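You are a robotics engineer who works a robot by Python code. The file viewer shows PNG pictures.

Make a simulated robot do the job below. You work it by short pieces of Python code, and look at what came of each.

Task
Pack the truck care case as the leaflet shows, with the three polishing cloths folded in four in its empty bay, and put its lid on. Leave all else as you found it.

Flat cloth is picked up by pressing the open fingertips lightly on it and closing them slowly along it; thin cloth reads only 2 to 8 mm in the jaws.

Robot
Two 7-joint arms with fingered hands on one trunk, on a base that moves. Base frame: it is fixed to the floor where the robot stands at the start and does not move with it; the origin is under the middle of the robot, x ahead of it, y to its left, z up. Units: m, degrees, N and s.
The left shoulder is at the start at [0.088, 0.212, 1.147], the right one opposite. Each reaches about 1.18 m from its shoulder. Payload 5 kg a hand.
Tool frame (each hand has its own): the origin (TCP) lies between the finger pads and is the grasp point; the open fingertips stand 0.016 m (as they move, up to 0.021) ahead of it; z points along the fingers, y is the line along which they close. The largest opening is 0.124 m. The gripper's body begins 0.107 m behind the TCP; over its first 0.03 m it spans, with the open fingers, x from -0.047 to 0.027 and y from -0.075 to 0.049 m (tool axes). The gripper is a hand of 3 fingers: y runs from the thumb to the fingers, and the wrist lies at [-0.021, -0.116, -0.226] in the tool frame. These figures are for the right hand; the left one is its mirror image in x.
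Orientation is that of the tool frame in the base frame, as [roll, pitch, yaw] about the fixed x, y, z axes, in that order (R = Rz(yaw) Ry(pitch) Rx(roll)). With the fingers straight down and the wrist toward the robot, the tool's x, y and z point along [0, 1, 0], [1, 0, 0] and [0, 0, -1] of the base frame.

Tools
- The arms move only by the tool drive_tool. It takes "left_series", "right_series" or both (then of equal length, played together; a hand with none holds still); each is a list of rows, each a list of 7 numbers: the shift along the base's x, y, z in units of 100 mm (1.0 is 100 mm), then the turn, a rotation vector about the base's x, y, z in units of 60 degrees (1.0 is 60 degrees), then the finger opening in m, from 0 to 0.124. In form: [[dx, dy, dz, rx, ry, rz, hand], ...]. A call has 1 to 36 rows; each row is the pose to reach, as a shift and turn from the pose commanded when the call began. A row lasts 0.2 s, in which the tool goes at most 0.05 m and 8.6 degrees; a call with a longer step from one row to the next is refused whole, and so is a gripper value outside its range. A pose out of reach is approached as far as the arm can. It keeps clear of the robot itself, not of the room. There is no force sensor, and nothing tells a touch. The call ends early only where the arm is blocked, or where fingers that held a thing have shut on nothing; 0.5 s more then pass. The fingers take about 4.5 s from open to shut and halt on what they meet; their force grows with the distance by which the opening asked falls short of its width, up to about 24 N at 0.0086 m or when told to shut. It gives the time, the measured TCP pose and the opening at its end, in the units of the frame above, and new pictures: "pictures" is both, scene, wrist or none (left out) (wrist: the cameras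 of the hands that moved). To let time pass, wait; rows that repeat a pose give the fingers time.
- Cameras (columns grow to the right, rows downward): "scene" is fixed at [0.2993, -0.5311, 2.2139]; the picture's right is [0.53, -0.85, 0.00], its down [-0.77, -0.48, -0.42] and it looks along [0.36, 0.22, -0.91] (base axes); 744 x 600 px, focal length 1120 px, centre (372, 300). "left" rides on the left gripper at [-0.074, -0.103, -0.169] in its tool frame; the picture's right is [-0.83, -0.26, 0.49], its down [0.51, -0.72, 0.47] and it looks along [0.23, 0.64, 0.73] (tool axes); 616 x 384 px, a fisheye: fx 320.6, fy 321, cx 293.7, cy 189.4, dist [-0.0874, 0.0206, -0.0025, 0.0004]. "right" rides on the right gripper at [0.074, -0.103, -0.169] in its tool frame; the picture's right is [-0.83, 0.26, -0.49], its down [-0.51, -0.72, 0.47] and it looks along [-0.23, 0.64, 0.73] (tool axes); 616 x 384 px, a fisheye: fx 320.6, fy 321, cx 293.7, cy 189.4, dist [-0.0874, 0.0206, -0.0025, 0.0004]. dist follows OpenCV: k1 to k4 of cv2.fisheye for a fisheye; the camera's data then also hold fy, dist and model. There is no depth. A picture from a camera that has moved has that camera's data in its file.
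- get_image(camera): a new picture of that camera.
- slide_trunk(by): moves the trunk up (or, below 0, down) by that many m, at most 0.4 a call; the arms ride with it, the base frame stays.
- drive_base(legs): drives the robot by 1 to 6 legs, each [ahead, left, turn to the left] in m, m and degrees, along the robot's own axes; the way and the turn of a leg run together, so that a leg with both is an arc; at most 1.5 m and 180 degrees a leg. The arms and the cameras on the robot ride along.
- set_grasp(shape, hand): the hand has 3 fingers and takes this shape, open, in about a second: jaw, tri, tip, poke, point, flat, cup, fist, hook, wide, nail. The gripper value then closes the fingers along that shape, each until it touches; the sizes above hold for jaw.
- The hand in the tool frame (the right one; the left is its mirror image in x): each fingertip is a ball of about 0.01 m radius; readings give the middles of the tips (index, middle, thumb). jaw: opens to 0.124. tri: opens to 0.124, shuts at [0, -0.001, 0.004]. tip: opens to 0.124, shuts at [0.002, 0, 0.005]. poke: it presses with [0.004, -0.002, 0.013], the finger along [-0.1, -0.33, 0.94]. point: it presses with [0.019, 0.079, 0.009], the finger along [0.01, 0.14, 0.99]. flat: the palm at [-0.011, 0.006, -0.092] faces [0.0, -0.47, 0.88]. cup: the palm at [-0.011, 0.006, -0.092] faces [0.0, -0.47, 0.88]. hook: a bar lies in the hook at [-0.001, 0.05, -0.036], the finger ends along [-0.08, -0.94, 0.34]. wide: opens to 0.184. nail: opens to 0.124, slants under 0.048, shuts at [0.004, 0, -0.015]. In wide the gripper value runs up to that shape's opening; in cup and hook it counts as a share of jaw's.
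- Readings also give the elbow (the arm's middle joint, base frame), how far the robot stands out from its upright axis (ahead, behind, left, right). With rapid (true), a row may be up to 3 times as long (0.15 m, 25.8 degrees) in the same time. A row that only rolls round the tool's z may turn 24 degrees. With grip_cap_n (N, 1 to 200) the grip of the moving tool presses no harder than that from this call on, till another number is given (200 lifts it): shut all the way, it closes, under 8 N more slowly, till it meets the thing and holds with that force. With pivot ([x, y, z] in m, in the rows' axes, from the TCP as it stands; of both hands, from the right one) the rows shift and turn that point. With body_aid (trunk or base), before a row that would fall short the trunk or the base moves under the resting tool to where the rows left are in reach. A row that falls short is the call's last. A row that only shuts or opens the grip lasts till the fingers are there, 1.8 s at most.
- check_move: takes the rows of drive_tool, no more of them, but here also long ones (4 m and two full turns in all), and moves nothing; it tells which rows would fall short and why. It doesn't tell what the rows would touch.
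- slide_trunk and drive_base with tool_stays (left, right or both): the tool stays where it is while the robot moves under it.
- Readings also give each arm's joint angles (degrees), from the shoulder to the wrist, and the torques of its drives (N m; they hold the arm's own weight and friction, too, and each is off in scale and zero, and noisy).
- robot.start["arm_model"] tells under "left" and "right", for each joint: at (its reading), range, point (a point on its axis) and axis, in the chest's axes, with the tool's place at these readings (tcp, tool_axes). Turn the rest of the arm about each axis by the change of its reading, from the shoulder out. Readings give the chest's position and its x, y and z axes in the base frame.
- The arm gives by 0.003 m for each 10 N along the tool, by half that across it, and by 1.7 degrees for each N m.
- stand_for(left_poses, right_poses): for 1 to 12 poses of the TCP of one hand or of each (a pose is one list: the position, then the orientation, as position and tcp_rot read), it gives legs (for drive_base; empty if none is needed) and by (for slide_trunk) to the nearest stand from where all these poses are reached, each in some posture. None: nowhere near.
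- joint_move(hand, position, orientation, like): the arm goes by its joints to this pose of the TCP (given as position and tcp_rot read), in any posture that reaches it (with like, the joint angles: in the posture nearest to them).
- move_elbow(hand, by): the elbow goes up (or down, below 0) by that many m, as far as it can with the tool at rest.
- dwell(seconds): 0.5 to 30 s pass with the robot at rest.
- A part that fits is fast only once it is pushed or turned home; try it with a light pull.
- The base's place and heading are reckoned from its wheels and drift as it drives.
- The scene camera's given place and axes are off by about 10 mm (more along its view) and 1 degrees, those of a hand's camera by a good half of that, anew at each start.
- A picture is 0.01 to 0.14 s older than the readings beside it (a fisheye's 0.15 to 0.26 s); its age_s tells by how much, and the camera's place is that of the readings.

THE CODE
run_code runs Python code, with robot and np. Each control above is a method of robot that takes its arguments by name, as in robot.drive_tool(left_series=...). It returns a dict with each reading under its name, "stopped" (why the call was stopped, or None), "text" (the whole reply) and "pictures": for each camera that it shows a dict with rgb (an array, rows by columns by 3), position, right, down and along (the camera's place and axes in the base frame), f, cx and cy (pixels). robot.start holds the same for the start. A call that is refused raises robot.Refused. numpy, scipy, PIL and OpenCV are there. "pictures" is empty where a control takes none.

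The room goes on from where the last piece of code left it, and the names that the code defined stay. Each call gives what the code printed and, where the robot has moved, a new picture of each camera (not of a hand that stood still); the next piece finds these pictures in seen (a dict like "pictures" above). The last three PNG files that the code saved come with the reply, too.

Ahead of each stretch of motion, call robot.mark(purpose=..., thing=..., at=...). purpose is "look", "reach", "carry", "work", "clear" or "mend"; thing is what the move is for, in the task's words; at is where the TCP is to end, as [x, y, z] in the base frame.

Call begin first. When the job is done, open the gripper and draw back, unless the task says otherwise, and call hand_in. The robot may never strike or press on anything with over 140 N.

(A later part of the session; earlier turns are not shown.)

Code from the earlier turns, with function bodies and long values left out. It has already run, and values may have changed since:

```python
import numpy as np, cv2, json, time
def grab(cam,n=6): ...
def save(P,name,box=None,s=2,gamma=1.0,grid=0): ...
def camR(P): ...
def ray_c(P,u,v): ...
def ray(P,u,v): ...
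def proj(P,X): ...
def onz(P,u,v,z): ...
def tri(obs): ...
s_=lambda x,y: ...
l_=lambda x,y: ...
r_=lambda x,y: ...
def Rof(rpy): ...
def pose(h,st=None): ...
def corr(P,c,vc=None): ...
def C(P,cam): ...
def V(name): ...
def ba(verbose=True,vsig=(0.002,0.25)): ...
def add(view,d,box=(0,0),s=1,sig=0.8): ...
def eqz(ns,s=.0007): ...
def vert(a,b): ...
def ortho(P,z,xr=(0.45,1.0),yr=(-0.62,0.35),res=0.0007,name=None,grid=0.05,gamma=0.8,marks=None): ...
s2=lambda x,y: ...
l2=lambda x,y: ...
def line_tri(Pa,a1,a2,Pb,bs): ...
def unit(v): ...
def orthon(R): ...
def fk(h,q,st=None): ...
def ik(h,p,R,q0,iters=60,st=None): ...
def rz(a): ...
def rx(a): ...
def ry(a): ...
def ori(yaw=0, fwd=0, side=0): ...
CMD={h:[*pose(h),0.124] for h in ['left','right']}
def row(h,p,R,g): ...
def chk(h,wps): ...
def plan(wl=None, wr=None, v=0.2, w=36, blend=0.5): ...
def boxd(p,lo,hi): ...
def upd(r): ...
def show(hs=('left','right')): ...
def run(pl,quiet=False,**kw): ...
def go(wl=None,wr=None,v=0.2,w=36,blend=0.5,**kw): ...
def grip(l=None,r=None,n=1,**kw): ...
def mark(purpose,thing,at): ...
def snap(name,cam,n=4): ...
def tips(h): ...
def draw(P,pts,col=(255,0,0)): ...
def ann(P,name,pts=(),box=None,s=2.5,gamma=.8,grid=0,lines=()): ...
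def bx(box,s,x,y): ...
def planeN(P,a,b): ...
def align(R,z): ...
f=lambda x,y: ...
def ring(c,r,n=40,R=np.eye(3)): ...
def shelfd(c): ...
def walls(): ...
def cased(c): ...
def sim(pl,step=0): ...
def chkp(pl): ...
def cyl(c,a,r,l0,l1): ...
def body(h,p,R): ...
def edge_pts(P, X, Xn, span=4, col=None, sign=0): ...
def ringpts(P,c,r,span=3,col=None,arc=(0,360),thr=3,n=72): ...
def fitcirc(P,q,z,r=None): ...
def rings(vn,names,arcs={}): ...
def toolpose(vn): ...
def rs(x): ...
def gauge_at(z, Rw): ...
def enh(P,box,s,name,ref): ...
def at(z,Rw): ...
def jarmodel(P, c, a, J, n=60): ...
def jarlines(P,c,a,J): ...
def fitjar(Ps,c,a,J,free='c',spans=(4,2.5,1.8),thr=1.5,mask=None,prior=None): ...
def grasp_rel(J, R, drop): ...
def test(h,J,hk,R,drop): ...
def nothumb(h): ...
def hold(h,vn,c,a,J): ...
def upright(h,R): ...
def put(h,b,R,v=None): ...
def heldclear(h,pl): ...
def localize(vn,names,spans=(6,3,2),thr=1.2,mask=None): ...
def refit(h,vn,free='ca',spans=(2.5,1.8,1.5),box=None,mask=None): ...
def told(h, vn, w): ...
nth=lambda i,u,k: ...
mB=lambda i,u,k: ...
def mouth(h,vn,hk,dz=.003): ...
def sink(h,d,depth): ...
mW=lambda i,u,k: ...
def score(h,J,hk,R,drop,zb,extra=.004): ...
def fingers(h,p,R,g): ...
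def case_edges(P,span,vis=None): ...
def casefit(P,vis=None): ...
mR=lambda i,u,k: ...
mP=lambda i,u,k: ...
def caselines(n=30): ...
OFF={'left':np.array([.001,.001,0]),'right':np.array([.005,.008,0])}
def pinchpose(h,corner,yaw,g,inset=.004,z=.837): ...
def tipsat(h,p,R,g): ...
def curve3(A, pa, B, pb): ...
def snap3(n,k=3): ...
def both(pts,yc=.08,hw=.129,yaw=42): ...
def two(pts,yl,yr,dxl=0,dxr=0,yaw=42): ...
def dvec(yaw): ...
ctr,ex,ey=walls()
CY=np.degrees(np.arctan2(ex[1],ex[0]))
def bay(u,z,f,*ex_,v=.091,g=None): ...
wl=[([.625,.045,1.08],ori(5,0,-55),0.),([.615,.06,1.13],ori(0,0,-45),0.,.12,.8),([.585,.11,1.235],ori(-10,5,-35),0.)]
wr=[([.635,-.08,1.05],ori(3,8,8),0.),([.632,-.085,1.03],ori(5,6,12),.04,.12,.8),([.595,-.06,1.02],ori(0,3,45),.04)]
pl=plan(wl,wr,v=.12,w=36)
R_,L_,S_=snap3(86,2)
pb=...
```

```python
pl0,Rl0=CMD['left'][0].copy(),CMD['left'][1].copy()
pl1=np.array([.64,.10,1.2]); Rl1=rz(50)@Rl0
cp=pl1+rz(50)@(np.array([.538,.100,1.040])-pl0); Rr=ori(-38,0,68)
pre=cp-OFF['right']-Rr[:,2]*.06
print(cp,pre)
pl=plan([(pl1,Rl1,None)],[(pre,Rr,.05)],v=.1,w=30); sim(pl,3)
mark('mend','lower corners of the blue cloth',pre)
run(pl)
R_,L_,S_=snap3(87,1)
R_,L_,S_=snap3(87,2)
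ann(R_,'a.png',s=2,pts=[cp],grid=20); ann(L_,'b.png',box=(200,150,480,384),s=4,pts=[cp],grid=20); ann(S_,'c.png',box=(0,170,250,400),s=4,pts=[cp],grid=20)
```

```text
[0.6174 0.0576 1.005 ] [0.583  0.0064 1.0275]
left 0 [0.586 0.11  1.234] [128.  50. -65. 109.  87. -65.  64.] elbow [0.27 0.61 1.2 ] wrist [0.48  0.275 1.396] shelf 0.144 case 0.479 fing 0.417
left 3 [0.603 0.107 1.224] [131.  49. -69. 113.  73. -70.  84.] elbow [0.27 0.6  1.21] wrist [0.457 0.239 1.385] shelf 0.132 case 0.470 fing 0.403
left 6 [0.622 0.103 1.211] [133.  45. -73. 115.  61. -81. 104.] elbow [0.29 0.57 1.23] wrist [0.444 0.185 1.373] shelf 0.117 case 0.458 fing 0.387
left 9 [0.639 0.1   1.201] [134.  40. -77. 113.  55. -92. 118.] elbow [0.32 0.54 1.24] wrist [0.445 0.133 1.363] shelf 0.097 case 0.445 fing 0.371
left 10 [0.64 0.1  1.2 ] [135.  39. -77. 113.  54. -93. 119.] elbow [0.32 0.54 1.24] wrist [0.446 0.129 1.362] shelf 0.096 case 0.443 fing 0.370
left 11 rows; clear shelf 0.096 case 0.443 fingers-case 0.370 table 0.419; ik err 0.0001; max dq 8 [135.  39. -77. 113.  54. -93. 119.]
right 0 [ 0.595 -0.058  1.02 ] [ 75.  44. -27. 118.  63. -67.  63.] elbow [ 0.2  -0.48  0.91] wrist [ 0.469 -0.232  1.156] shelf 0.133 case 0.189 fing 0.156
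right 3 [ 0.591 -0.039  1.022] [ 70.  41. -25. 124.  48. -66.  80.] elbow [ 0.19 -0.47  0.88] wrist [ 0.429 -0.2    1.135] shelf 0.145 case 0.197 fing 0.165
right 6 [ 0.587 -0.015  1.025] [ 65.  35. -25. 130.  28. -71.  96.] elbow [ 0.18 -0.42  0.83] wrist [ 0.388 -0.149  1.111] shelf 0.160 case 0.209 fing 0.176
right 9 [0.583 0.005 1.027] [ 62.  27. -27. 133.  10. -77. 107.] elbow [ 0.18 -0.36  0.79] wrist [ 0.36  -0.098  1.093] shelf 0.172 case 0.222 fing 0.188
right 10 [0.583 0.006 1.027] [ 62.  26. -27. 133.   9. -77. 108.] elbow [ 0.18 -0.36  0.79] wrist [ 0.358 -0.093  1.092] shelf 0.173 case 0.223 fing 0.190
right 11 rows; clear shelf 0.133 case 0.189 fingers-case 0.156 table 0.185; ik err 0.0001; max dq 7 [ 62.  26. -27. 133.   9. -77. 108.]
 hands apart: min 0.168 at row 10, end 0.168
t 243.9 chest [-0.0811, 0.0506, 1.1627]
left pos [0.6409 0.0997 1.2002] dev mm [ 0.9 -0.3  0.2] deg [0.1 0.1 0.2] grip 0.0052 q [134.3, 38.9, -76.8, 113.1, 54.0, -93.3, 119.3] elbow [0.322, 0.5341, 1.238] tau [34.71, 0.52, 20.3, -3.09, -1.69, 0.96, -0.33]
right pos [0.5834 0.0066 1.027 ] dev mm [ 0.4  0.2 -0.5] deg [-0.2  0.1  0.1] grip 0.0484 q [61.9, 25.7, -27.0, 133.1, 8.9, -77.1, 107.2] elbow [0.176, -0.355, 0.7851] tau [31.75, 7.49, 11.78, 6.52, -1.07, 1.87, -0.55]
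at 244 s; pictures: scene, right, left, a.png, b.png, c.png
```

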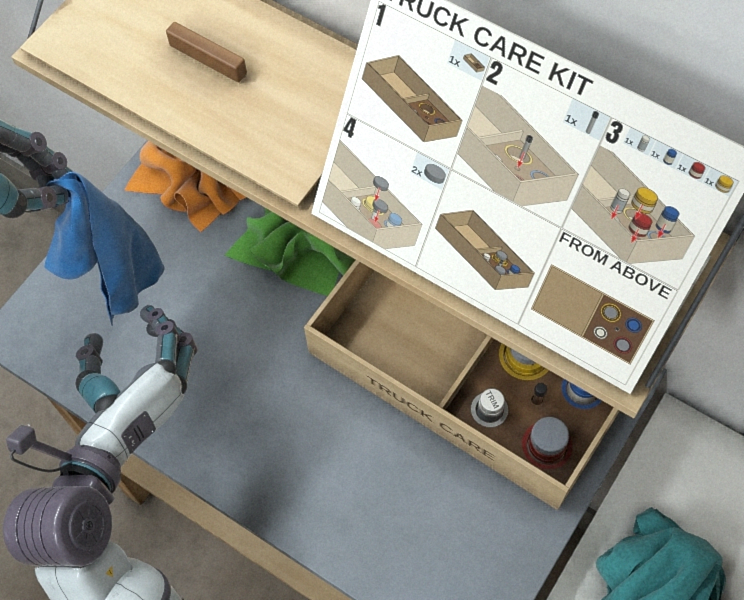

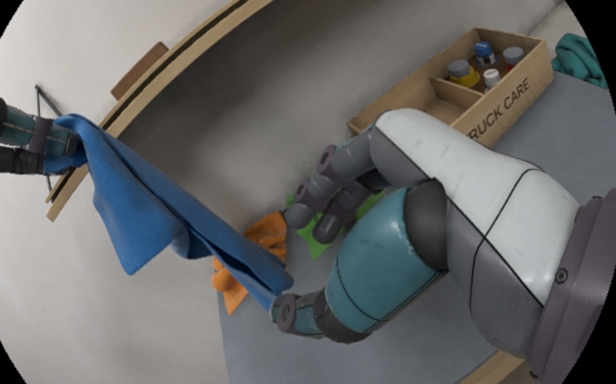

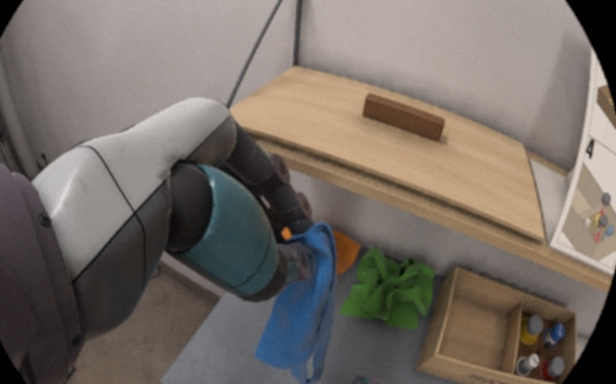

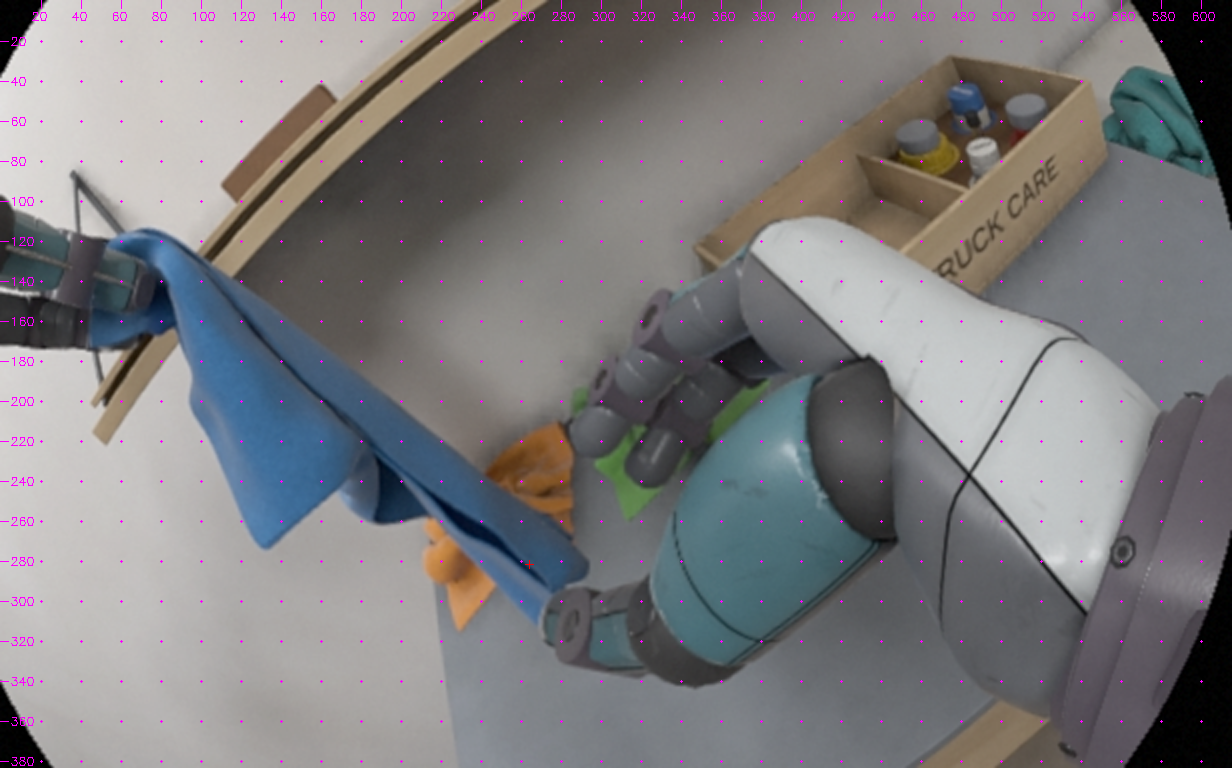

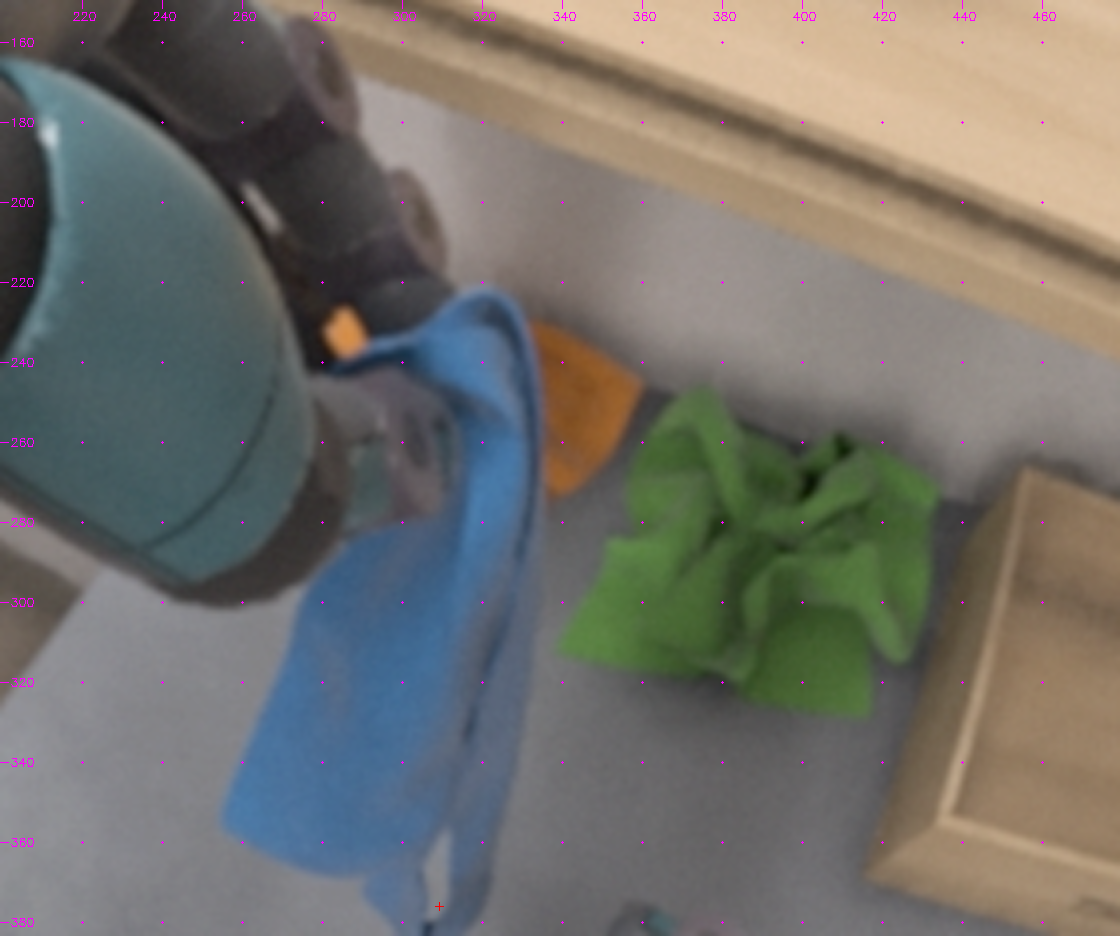

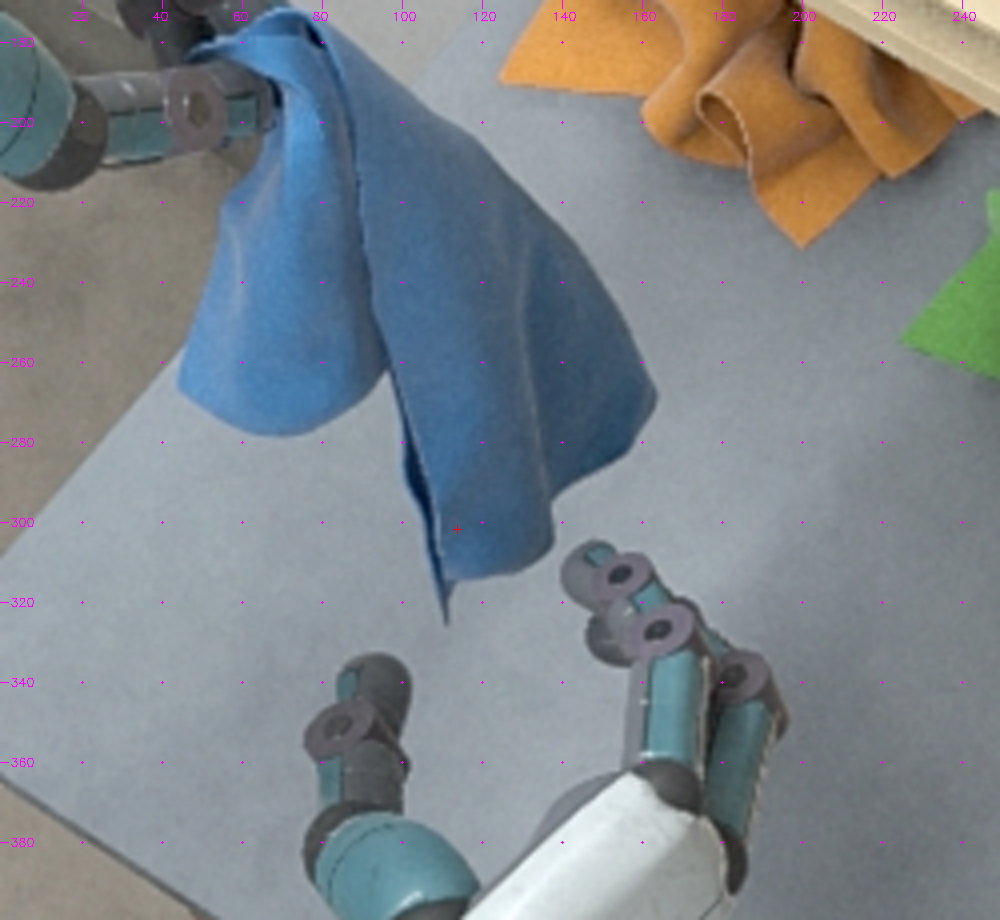

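```python
pt=cp-OFF['right']+Rr[:,2]*.004+Rr[:,1]*.003
mark('mend','lower corners of the blue cloth',pt)
go(None,[(pt,Rr,.045,.06)],blend=.3)
R_,L_,S_=snap3(88,2)
save(R_,'a.png',box=(190,160,390,360),s=5,grid=10); save(S_,'c.png',box=(60,240,200,380),s=7,grid=10)
```

```text
t 246.2 chest [-0.0808, 0.0506, 1.1632]
right pos [0.622  0.052  1.0028] dev mm [ 0.1  0.7 -0.7] deg [-0.1  0.2  0.3] grip 0.0459 q [63.7, 21.0, -31.5, 125.9, 3.8, -73.6, 107.7] elbow [0.194, -0.316, 0.7791] tau [34.57, 3.91, 11.39, 8.56, -1.0, 1.95, -0.45]
at 246 s; pictures: scene, right, a.png, c.png
```

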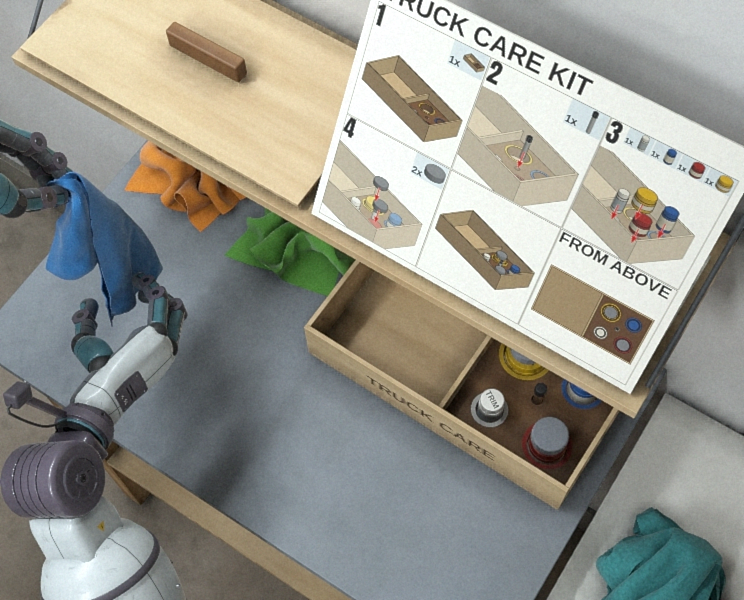

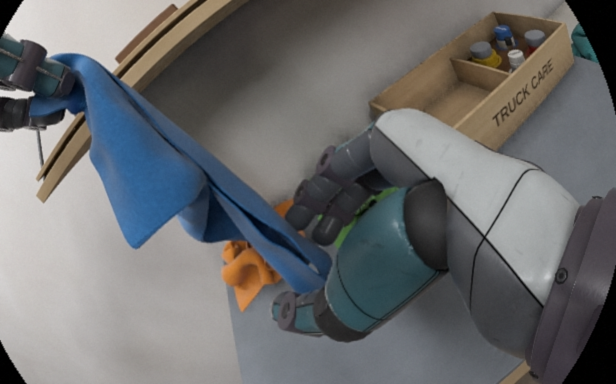

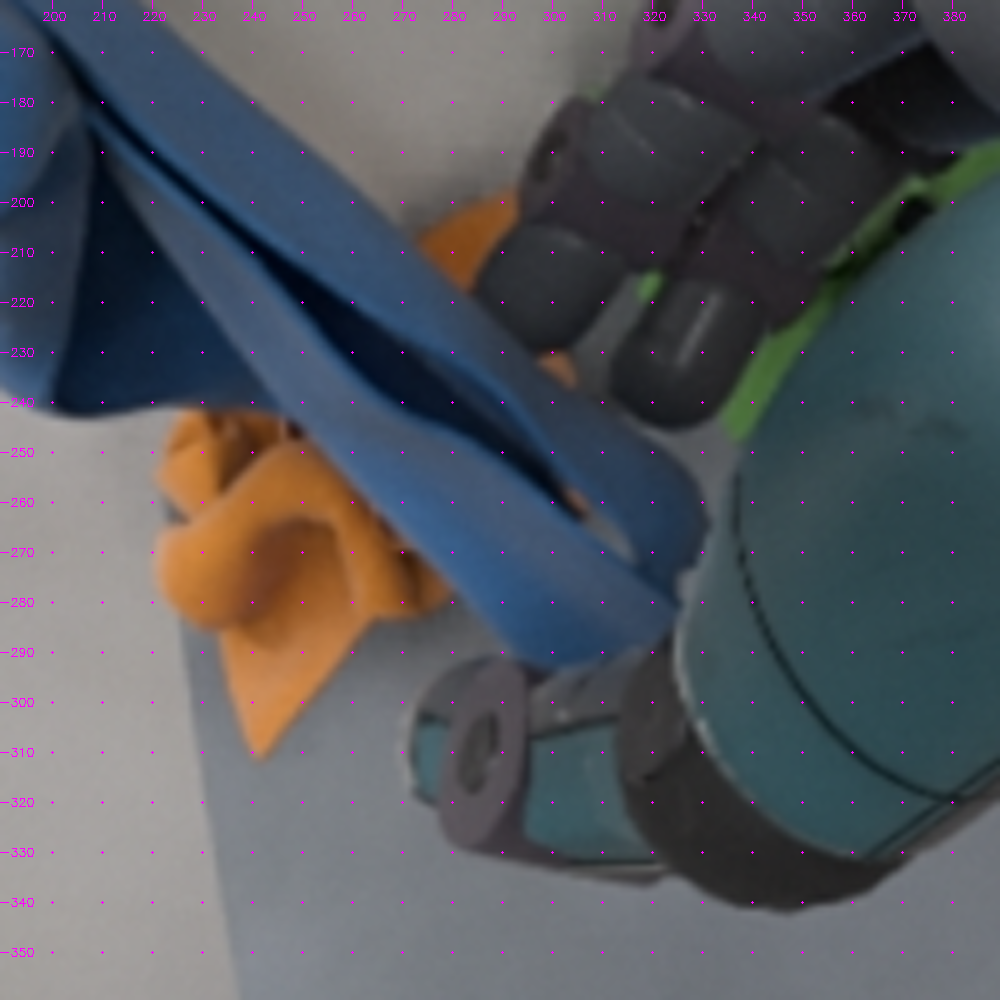

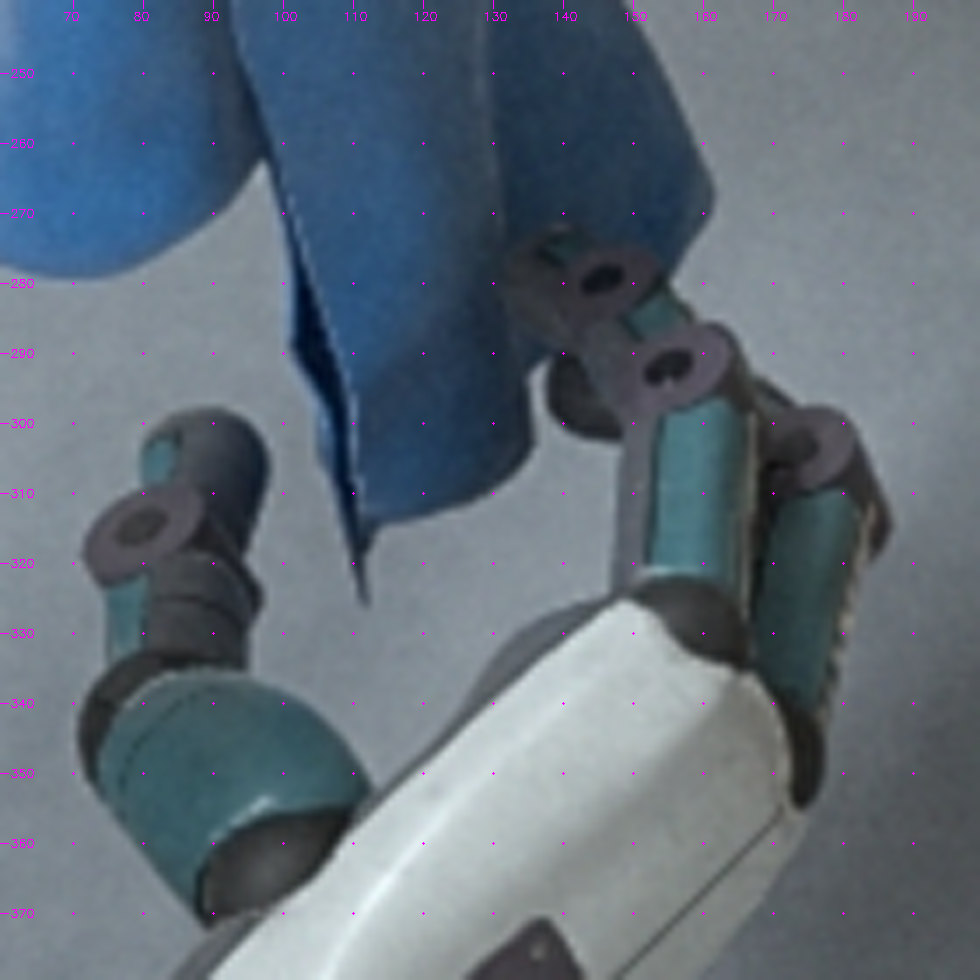

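```python
run({'right':[(pt,Rr,g) for g in (.038,.031,.024,.017,.01,.004,0,0,0)]})
wl=[([.63,.19,1.02],ori(-15,5,-28),None)]; wr=[([.63,-.055,1.02],ori(15,5,28),None)]
pl=plan(wl,wr,v=.12,w=32); sim(pl,3)
mark('mend','blue cloth, folded in half again',wr[-1][0])
run(pl)
R_,L_,S_=snap3(89,1)
save(R_,'a.png',s=2); save(L_,'b.png',s=2)
```

```text
t 249.6 chest [-0.0809, 0.0505, 1.1631]
right pos [0.6219 0.0516 1.0029] dev mm [ 0.   0.3 -0.6] deg [-0.1  0.2  0.3] grip 0.0084 q [63.7, 21.0, -31.5, 126.0, 3.8, -73.6, 107.7] elbow [0.194, -0.316, 0.7791] tau [34.02, 3.46, 11.67, 8.23, -0.98, 1.97, -0.46]
left 0 [0.64  0.102 1.196] [134.  40. -77. 114.  54. -92. 118.] elbow [0.32 0.54 1.24] wrist [0.446 0.134 1.358] shelf 0.095 case 0.442 fing 0.368
left 3 [0.637 0.124 1.153] [129.  47. -77. 116.  56. -79. 105.] elbow [0.29 0.59 1.2 ] wrist [0.457 0.194 1.318] shelf 0.087 case 0.423 fing 0.352
left 6 [0.635 0.149 1.101] [125.  53. -77. 115.  62. -64.  86.] elbow [0.25 0.62 1.17] wrist [0.48  0.259 1.271] shelf 0.079 case 0.404 fing 0.336
left 9 [0.632 0.175 1.05 ] [121.  57. -78. 111.  75. -52.  61.] elbow [0.23 0.65 1.15] wrist [0.512 0.316 1.225] shelf 0.087 case 0.389 fing 0.331
left 12 [0.63 0.19 1.02] [118.  58. -78. 107.  86. -49.  43.] elbow [0.22 0.65 1.14] wrist [0.535 0.345 1.198] shelf 0.097 case 0.382 fing 0.332
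left 13 rows; clear shelf 0.078 case 0.382 fingers-case 0.331 table 0.245; ik err 0.0001; max dq 9 [118.  58. -78. 107.  86. -49.  43.]
right 0 [0.622 0.049 1.004] [ 64.  22. -31. 126.   5. -73. 107.] elbow [ 0.2  -0.32  0.78] wrist [ 0.399 -0.053  1.07 ] shelf 0.166 case 0.195 fing 0.182
right 3 [0.624 0.023 1.008] [ 69.  31. -31. 124.  23. -69.  94.] elbow [ 0.21 -0.39  0.83] wrist [ 0.427 -0.109  1.098] shelf 0.143 case 0.184 fing 0.172
right 6 [ 0.626 -0.007  1.013] [ 77.  39. -33. 119.  44. -66.  76.] elbow [ 0.22 -0.45  0.9 ] wrist [ 0.466 -0.161  1.136] shelf 0.121 case 0.180 fing 0.164
right 9 [ 0.629 -0.037  1.017] [ 85.  43. -37. 112.  62. -68.  54.] elbow [ 0.24 -0.47  0.95] wrist [ 0.509 -0.197  1.175] shelf 0.102 case 0.181 fing 0.156
right 12 [ 0.63  -0.055  1.02 ] [ 90.  43. -39. 107.  70. -72.  41.] elbow [ 0.26 -0.47  0.98] wrist [ 0.535 -0.21   1.198] shelf 0.091 case 0.183 fing 0.152
right 13 rows; clear shelf 0.091 case 0.180 fingers-case 0.152 table 0.151; ik err 0.0001; max dq 7 [ 90.  43. -39. 107.  70. -72.  41.]
 hands apart: min 0.135 at row 4, end 0.196
t 252.7 chest [-0.081, 0.0505, 1.163]
left pos [0.6306 0.1899 1.0195] dev mm [ 0.6 -0.1 -0.5] deg [-0.1  0.1  0.1] grip 0.0053 q [117.3, 58.0, -77.4, 106.9, 85.3, -49.2, 43.6] elbow [0.2201, 0.649, 1.1331] tau [32.84, 2.77, 24.08, -0.6, -0.31, 1.38, -0.29]
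right pos [ 0.6306 -0.0546  1.0192] dev mm [ 0.6  0.4 -0.8] deg [0.1 0.1 0.2] grip 0.005 q [89.2, 42.5, -37.7, 107.2, 69.4, -72.8, 40.9] elbow [0.2569, -0.469, 0.972] tau [42.6, 9.61, 20.13, 4.01, -0.38, 1.99, 0.08]
at 253 s; pictures: scene, right, left, a.png, b.png
```

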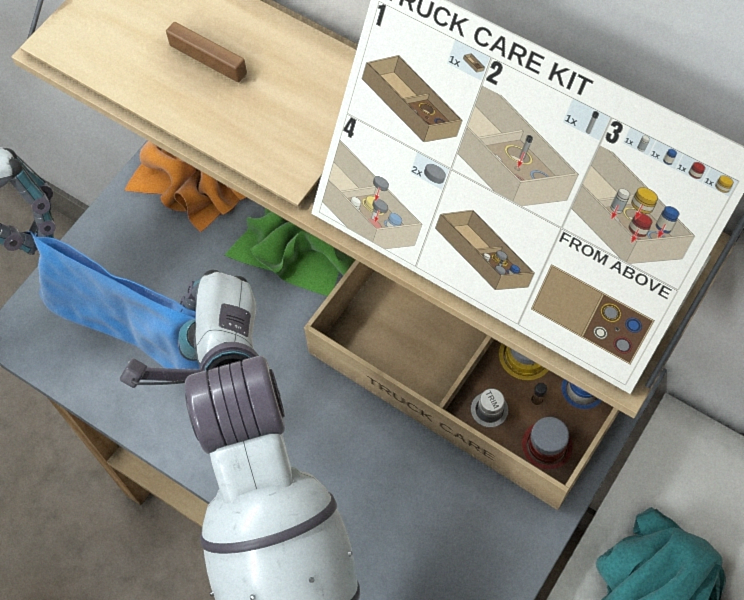

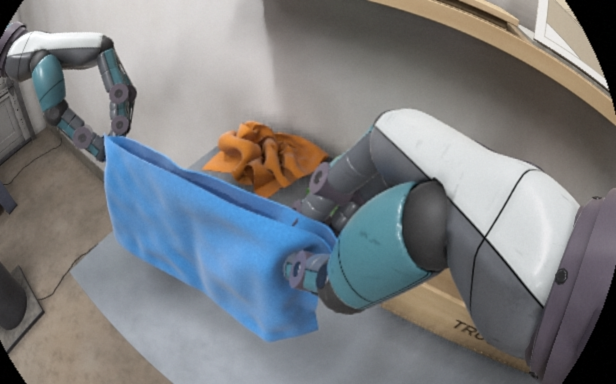

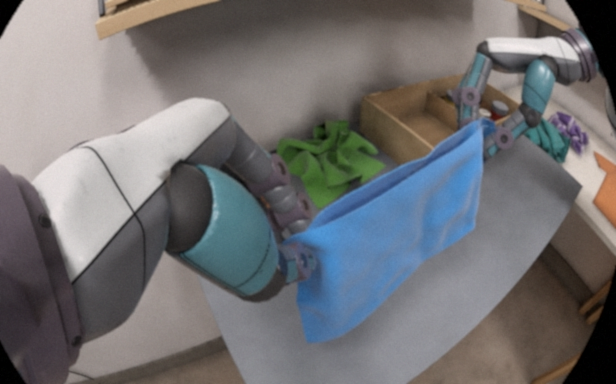

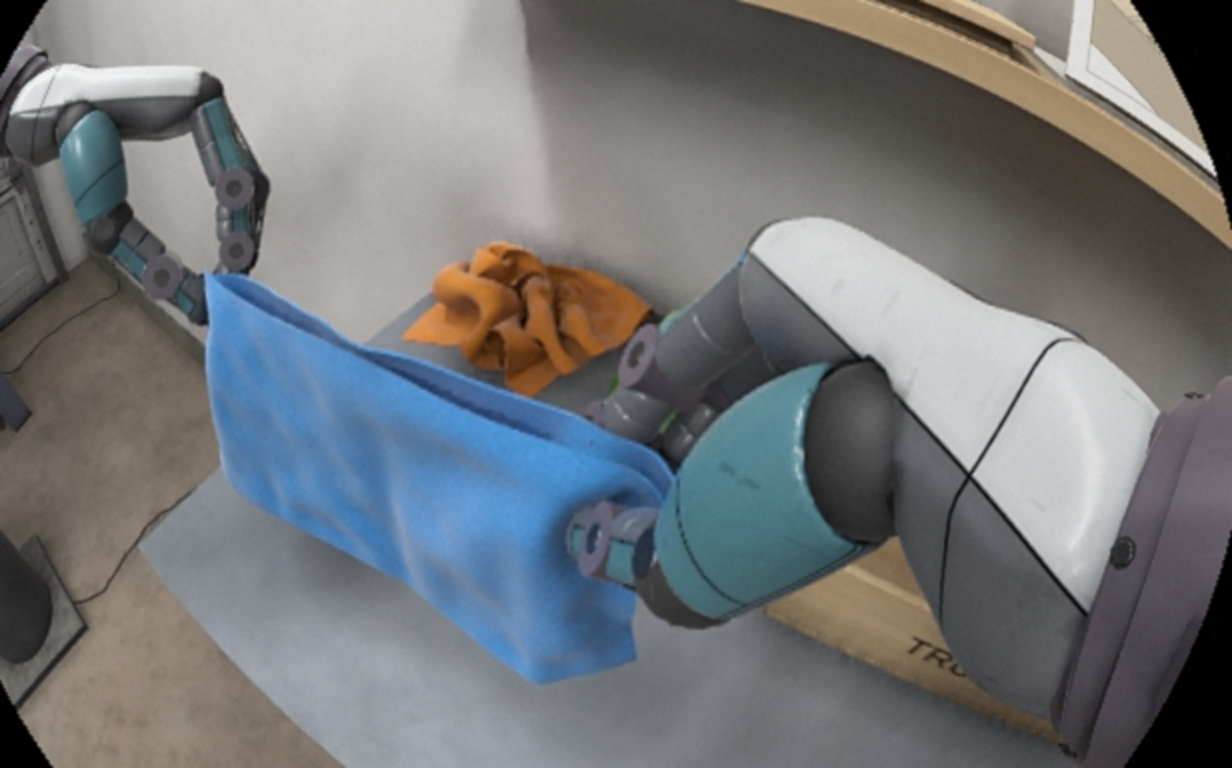

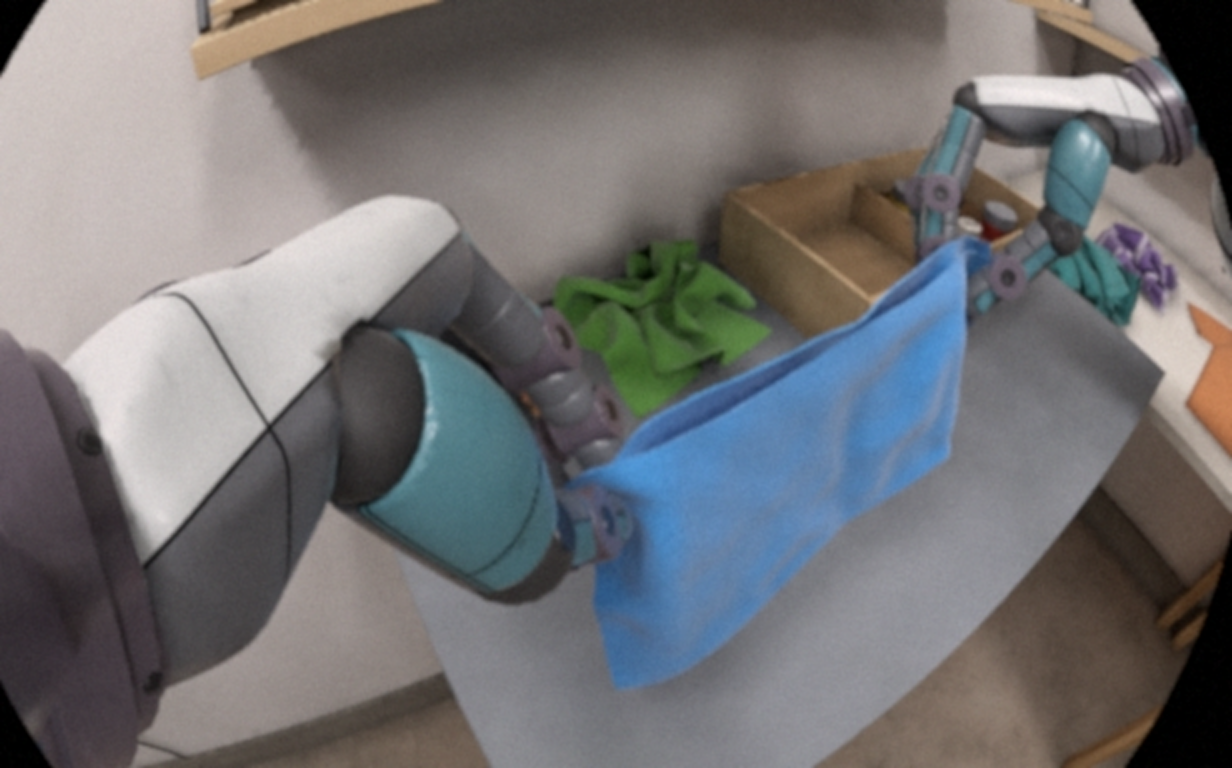

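```python
def pair(c,z,yaw,sp=.10,dy=22,f=2,side=4,g=None,*ex_,off=None):
    n=dvec(yaw+90); c=np.r_[c[:2],z]; o=off or OFF
    return (c+n*sp/2-o['left'],ori(yaw-dy,f,-side),g)+ex_,(c-n*sp/2-o['right'],ori(yaw+dy,f,side),g)+ex_
def pairs(L): return [x[0] for x in L],[x[1] for x in L]
def bayc(u,v=.091): return ctr+ex*u+ey*v
for th in (30,10):
    c=np.array([.65,.08]); y0=-90+th
    L=[pair(c,.90,-20,.16,22,2,4,.06),pair(c,.837,y0,.10,22,2,4,.06),pair(c,.837,y0,.10,22,3,4,0),pair(c,.98,y0,.10,22,5,4,0),pair([.64,-.08],.99,y0/2,.10,22,12,4,0),pair(bayc(-.17),.99,CY,.10,22,18,2,0),pair(bayc(-.095),.975,CY,.10,22,24,0,0),pair(bayc(-.025),.93,CY,.10,22,22,0,0),pair(bayc(.008),.878,CY,.10,22,20,0,0),pair(bayc(.045),.853,CY,.10,22,20,0,0),pair(bayc(.045),.853,CY,.10,22,20,0,.02)]
    pl=plan(*pairs(L),v=.15); print('theta',th); sim(pl,5)
```

```text
theta 30
left 0 [0.632 0.189 1.015] [117.  58. -78. 106.  85. -49.  42.] elbow [0.22 0.65 1.13] wrist [0.539 0.342 1.195] shelf 0.098 case 0.377 fing 0.325
left 5 [0.673 0.155 0.908] [115.  46. -83.  95.  85. -52.  10.] elbow [0.29 0.58 1.11] wrist [0.608 0.272 1.124] shelf 0.103 case 0.268 fing 0.234
left 10 [0.69  0.112 0.847] [110.  35. -79.  77. 106. -61. -40.] elbow [0.34 0.51 1.07] wrist [0.695 0.241 1.066] shelf 0.061 case 0.200 fing 0.189
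left 15 [0.692 0.103 0.952] [115.  34. -76.  75. 112. -70. -44.] elbow [0.35 0.5  1.11] wrist [0.71  0.241 1.165] shelf -0.005 case 0.229 fing 0.209
left 20 [0.673 0.009 0.987] [119.  34. -81.  89.  97. -51.  -9.] elbow [0.35 0.5  1.13] wrist [0.633 0.159 1.188] shelf 0.070 case 0.194 fing 0.154
left 25 [ 0.668 -0.115  0.99 ] [124.  24. -88.  97.  57. -50.  49.] elbow [0.39 0.42 1.16] wrist [0.551 0.013 1.176] shelf 0.090 case 0.158 fing 0.094
left 30 [ 0.742 -0.182  0.973] [121.  13. -90.  85.  36. -55.  66.] elbow [0.41 0.33 1.14] wrist [ 0.575 -0.08   1.135] shelf 0.076 case 0.124 fing 0.049
left 35 [ 0.852 -0.187  0.88 ] [116.   3. -92.  58.  43. -40.  54.] elbow [0.41 0.25 1.1 ] wrist [ 0.691 -0.09   1.052] shelf 0.071 case 0.026 fing 0.019
left 38 [ 0.886 -0.188  0.853] [115.  -2. -93.  46.  48. -34.  46.] elbow [0.41 0.21 1.08] wrist [ 0.725 -0.091  1.025] shelf 0.084 case 0.005 fing 0.006
left 39 rows; clear shelf -0.005 case 0.005 fingers-case 0.006 table 0.078; ik err 0.0002; max dq 12 [115.  -2. -93.  46.  48. -34.  46.]
right 0 [ 0.63  -0.053  1.015] [ 89.  42. -38. 108.  68. -73.  42.] elbow [ 0.26 -0.47  0.97] wrist [ 0.533 -0.203  1.196] shelf 0.094 case 0.180 fing 0.147
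right 5 [ 0.622 -0.005  0.908] [ 92.  35. -55. 112.  40. -89.  59.] elbow [ 0.3  -0.41  0.96] wrist [ 0.5   -0.053  1.125] shelf 0.176 case 0.145 fing 0.120
right 10 [0.609 0.04  0.847] [  90.   22.  -61.  107.   21. -112.   89.] elbow [ 0.33 -0.31  0.92] wrist [0.484 0.074 1.066] shelf 0.233 case 0.168 fing 0.156
right 15 [0.606 0.047 0.952] [ 117.   25.  -82.  108.   46. -112.  111.] elbow [ 0.38 -0.33  1.11] wrist [0.478 0.1   1.165] shelf 0.162 case 0.216 fing 0.194
right 20 [ 0.612 -0.072  0.987] [119.  45. -81. 119.  44. -92.  89.] elbow [ 0.3  -0.47  1.14] wrist [ 0.456 -0.063  1.187] shelf 0.136 case 0.187 fing 0.143
right 25 [ 0.643 -0.215  0.99 ] [117.  65. -80. 115.  53. -56.  54.] elbow [ 0.17 -0.58  1.14] wrist [ 0.478 -0.27   1.175] shelf 0.109 case 0.168 fing 0.108
right 30 [ 0.739 -0.288  0.973] [115.  65. -82.  97.  67. -34.  23.] elbow [ 0.17 -0.58  1.12] wrist [ 0.562 -0.374  1.135] shelf 0.077 case 0.124 fing 0.049
right 35 [ 0.848 -0.293  0.88 ] [112.  51. -84.  74.  79. -28.   7.] elbow [ 0.26 -0.51  1.09] wrist [ 0.679 -0.375  1.052] shelf 0.073 case 0.037 fing 0.019
right 38 [ 0.882 -0.295  0.853] [110.  46. -83.  64.  85. -27.  -2.] elbow [ 0.29 -0.48  1.08] wrist [ 0.714 -0.376  1.025] shelf 0.085 case 0.024 fing 0.008
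right 39 rows; clear shelf 0.070 case 0.024 fingers-case 0.008 table 0.078; ik err 0.0001; max dq 11 [110.  46. -83.  64.  85. -27.  -2.]
 hands apart: min 0.029 at row 11, end 0.038
theta 10
left 0 [0.632 0.188 1.015] [117.  58. -78. 106.  85. -49.  42.] elbow [0.22 0.65 1.13] wrist [0.539 0.342 1.195] shelf 0.098 case 0.377 fing 0.325
left 5 [0.673 0.155 0.908] [115.  46. -83.  95.  85. -52.   9.] elbow [0.29 0.58 1.11] wrist [0.609 0.272 1.124] shelf 0.102 case 0.268 fing 0.234
left 10 [0.689 0.116 0.863] [111.  35. -79.  77. 107. -63. -41.] elbow [0.34 0.51 1.07] wrist [0.697 0.244 1.083] shelf 0.046 case 0.206 fing 0.186
left 15 [0.698 0.088 0.874] [112.  25. -76.  61. 116. -81. -68.] elbow [0.38 0.43 1.08] wrist [0.761 0.206 1.09 ] shelf 0.016 case 0.180 fing 0.166
left 20 [0.692 0.058 0.982] [117.  27. -74.  68. 117. -76. -53.] elbow [0.38 0.45 1.12] wrist [0.734 0.197 1.191] shelf -0.029 case 0.213 fing 0.182
left 25 [ 0.672 -0.046  0.99 ] [121.  30. -83.  89.  95. -47.  -4.] elbow [0.37 0.47 1.14] wrist [0.627 0.112 1.184] shelf 0.075 case 0.171 fing 0.116
left 30 [ 0.674 -0.162  0.989] [124.  18. -90.  95.  46. -56.  63.] elbow [0.4  0.37 1.16] wrist [ 0.532 -0.05   1.169] shelf 0.089 case 0.156 fing 0.089
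left 35 [ 0.792 -0.184  0.945] [120.  10. -92.  75.  38. -48.  63.] elbow [0.41 0.3  1.13] wrist [ 0.625 -0.084  1.108] shelf 0.081 case 0.084 fing 0.039
left 40 [ 0.883 -0.188  0.855] [116.  -1. -94.  48.  49. -34.  48.] elbow [0.41 0.22 1.09] wrist [ 0.723 -0.091  1.027] shelf 0.082 case 0.006 fing 0.006
left 41 [ 0.886 -0.188  0.853] [115.  -2. -94.  46.  49. -33.  47.] elbow [0.41 0.21 1.09] wrist [ 0.725 -0.091  1.025] shelf 0.084 case 0.005 fing 0.006
left 42 rows; clear shelf -0.056 case 0.005 fingers-case 0.006 table 0.078; ik err 0.0002; max dq 16 [115.  -2. -94.  46.  49. -33.  47.]
right 0 [ 0.63  -0.053  1.015] [ 89.  42. -38. 108.  68. -73.  42.] elbow [ 0.26 -0.47  0.97] wrist [ 0.533 -0.203  1.196] shelf 0.094 case 0.180 fing 0.147
right 5 [ 0.622 -0.005  0.908] [ 92.  35. -55. 112.  39. -89.  59.] elbow [ 0.3  -0.41  0.96] wrist [ 0.5   -0.052  1.125] shelf 0.176 case 0.146 fing 0.120
right 10 [0.61  0.036 0.863] [  98.   25.  -69.  108.   30. -110.   97.] elbow [ 0.35 -0.33  0.98] wrist [0.486 0.072 1.083] shelf 0.222 case 0.167 fing 0.146
right 15 [0.601 0.064 0.874] [ 123.   18.  -97.   99.   59. -111.  137.] elbow [ 0.4  -0.27  1.15] wrist [0.501 0.154 1.09 ] shelf 0.184 case 0.202 fing 0.188
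right 20 [0.602 0.021 0.982] [ 134.   24.  -98.  107.   62. -108.  127.] elbow [ 0.38 -0.33  1.23] wrist [0.48  0.101 1.191] shelf 0.151 case 0.225 fing 0.197
right 25 [ 0.611 -0.128  0.99 ] [ 138.   51. -103.  121.   47.  -80.   95.] elbow [ 0.25 -0.51  1.23] wrist [ 0.447 -0.116  1.184] shelf 0.136 case 0.187 fing 0.136
right 30 [ 0.663 -0.266  0.989] [ 139.   69. -108.  109.   64.  -37.   42.] elbow [ 0.14 -0.59  1.2 ] wrist [ 0.498 -0.341  1.168] shelf 0.096 case 0.159 fing 0.093
right 35 [ 0.788 -0.29   0.945] [ 133.   58. -110.   88.   74.  -21.   26.] elbow [ 0.21 -0.55  1.19] wrist [ 0.612 -0.375  1.108] shelf 0.084 case 0.084 fing 0.040
right 40 [ 0.879 -0.294  0.855] [ 122.   45. -106.   65.   99.  -18.   -2.] elbow [ 0.29 -0.48  1.14] wrist [ 0.711 -0.376  1.027] shelf 0.083 case 0.026 fing 0.009
right 41 [ 0.882 -0.295  0.853] [ 122.   45. -106.   64.  100.  -18.   -3.] elbow [ 0.3  -0.48  1.14] wrist [ 0.713 -0.376  1.025] shelf 0.085 case 0.024 fing 0.008
right 42 rows; clear shelf 0.070 case 0.024 fingers-case 0.008 table 0.078; ik err 0.0002; max dq 14 [ 122.   45. -106.   64.  100.  -18.   -3.]
 hands apart: min 0.014 at row 17, end 0.038
at 253 s; pictures: none, as the robot has not moved
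```

```python
for th in (-35,):
    c=np.array([.635,.06]); y0=90+th
    L=[pair(c,.90,20,.16,22,2,4,.06),pair(c,.837,y0,.10,22,2,4,.06),pair(c,.837,y0,.10,22,3,4,0),pair(c,.97,y0-5,.10,22,8,4,0),pair([.64,-.08],.99,y0/2,.10,22,12,4,0),pair(bayc(-.17),.99,CY,.10,22,18,2,0),pair(bayc(-.095),.975,CY,.10,22,24,0,0),pair(bayc(-.025),.93,CY,.10,22,22,0,0),pair(bayc(.008),.878,CY,.10,22,20,0,0),pair(bayc(.045),.853,CY,.10,22,20,0,0),pair(bayc(.045),.853,CY,.10,22,20,0,.02)]
    pl=plan(*pairs(L),v=.15); print('theta',th); sim(pl,4)
    r=chkp({h:pl[h][:36] for h in pl}); print(r if not isinstance(r,dict) else r.get('text'))
```

```text
theta -35
left 0 [0.629 0.188 1.015] [118.  58. -78. 108.  83. -50.  45.] elbow [0.22 0.65 1.13] wrist [0.532 0.338 1.196] shelf 0.101 case 0.378 fing 0.325
left 4 [0.612 0.148 0.929] [119.  50. -86. 114.  57. -65.  69.] elbow [0.27 0.6  1.13] wrist [0.494 0.219 1.143] shelf 0.168 case 0.300 fing 0.265
left 8 [0.599 0.108 0.865] [116.  38. -90. 114.  44. -88.  97.] elbow [0.33 0.53 1.1 ] wrist [0.47  0.106 1.084] shelf 0.229 case 0.255 fing 0.244
left 12 [0.594 0.089 0.883] [ 117.   32.  -90.  113.   43. -101.  110.] elbow [0.36 0.48 1.11] wrist [0.46  0.051 1.096] shelf 0.221 case 0.249 fing 0.238
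left 16 [0.6   0.066 0.974] [ 123.   31.  -87.  115.   46. -101.  103.] elbow [0.37 0.48 1.15] wrist [0.449 0.041 1.177] shelf 0.156 case 0.263 fing 0.226
left 20 [ 0.617 -0.032  0.988] [124.  24. -88. 110.  43. -90.  92.] elbow [0.39 0.43 1.16] wrist [ 0.454 -0.012  1.183] shelf 0.133 case 0.206 fing 0.155
left 24 [ 0.656 -0.14   0.99 ] [124.  18. -89. 100.  41. -70.  75.] elbow [0.4  0.37 1.16] wrist [ 0.497 -0.059  1.172] shelf 0.102 case 0.164 fing 0.101
left 28 [ 0.743 -0.182  0.972] [121.  13. -90.  85.  36. -54.  67.] elbow [0.41 0.33 1.14] wrist [ 0.576 -0.081  1.134] shelf 0.077 case 0.124 fing 0.049
left 32 [ 0.834 -0.186  0.902] [118.   5. -92.  64.  41. -42.  57.] elbow [0.41 0.27 1.11] wrist [ 0.671 -0.088  1.071] shelf 0.067 case 0.045 fing 0.025
left 36 [ 0.886 -0.188  0.853] [115.  -2. -93.  46.  49. -34.  46.] elbow [0.41 0.21 1.09] wrist [ 0.725 -0.091  1.025] shelf 0.084 case 0.005 fing 0.006
left 37 rows; clear shelf 0.067 case 0.005 fingers-case 0.006 table 0.078; ik err 0.0002; max dq 8 [115.  -2. -93.  46.  49. -34.  46.]
right 0 [ 0.631 -0.054  1.015] [ 89.  42. -38. 107.  69. -73.  40.] elbow [ 0.26 -0.47  0.97] wrist [ 0.538 -0.207  1.195] shelf 0.092 case 0.179 fing 0.146
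right 4 [ 0.654 -0.03   0.929] [ 92.  38. -47. 100.  67. -73.  15.] elbow [ 0.28 -0.43  0.97] wrist [ 0.583 -0.154  1.14 ] shelf 0.114 case 0.127 fing 0.114
right 8 [0.67  0.004 0.865] [ 93.  32. -52.  88.  78. -72. -17.] elbow [ 0.31 -0.39  0.96] wrist [ 0.644 -0.123  1.084] shelf 0.078 case 0.109 fing 0.110
right 12 [0.675 0.023 0.883] [ 95.  28. -51.  81.  87. -76. -33.] elbow [ 0.33 -0.36  0.97] wrist [ 0.676 -0.116  1.096] shelf 0.045 case 0.117 fing 0.121
right 16 [ 0.671 -0.01   0.974] [ 97.  33. -46.  88.  88. -76. -23.] elbow [ 0.32 -0.4   1.  ] wrist [ 0.648 -0.161  1.177] shelf 0.047 case 0.162 fing 0.137
right 20 [ 0.664 -0.125  0.988] [ 92.  45. -41.  97.  83. -70. -11.] elbow [ 0.25 -0.49  1.  ] wrist [ 0.589 -0.271  1.183] shelf 0.089 case 0.155 fing 0.093
right 24 [ 0.666 -0.243  0.99 ] [ 85.  57. -37. 105.  71. -60.   8.] elbow [ 0.17 -0.55  1.01] wrist [ 0.526 -0.35   1.173] shelf 0.091 case 0.157 fing 0.091
right 28 [ 0.74  -0.288  0.972] [ 83.  55. -36.  97.  60. -52.  10.] elbow [ 0.18 -0.54  0.99] wrist [ 0.563 -0.374  1.134] shelf 0.077 case 0.124 fing 0.049
right 32 [ 0.83  -0.292  0.902] [ 88.  45. -40.  78.  62. -48.  -1.] elbow [ 0.24 -0.48  0.97] wrist [ 0.659 -0.375  1.071] shelf 0.070 case 0.046 fing 0.030
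right 36 [ 0.882 -0.295  0.853] [ 90.  38. -42.  64.  64. -44. -10.] elbow [ 0.28 -0.44  0.96] wrist [ 0.714 -0.376  1.025] shelf 0.085 case 0.024 fing 0.008
right 37 rows; clear shelf 0.030 case 0.024 fingers-case 0.008 table 0.078; ik err 0.0002; max dq 9 [ 90.  38. -42.  64.  64. -44. -10.]
 hands apart: min 0.031 at row 11, end 0.038
every row is in reach
left 
None
at 253 s; pictures: scene
```

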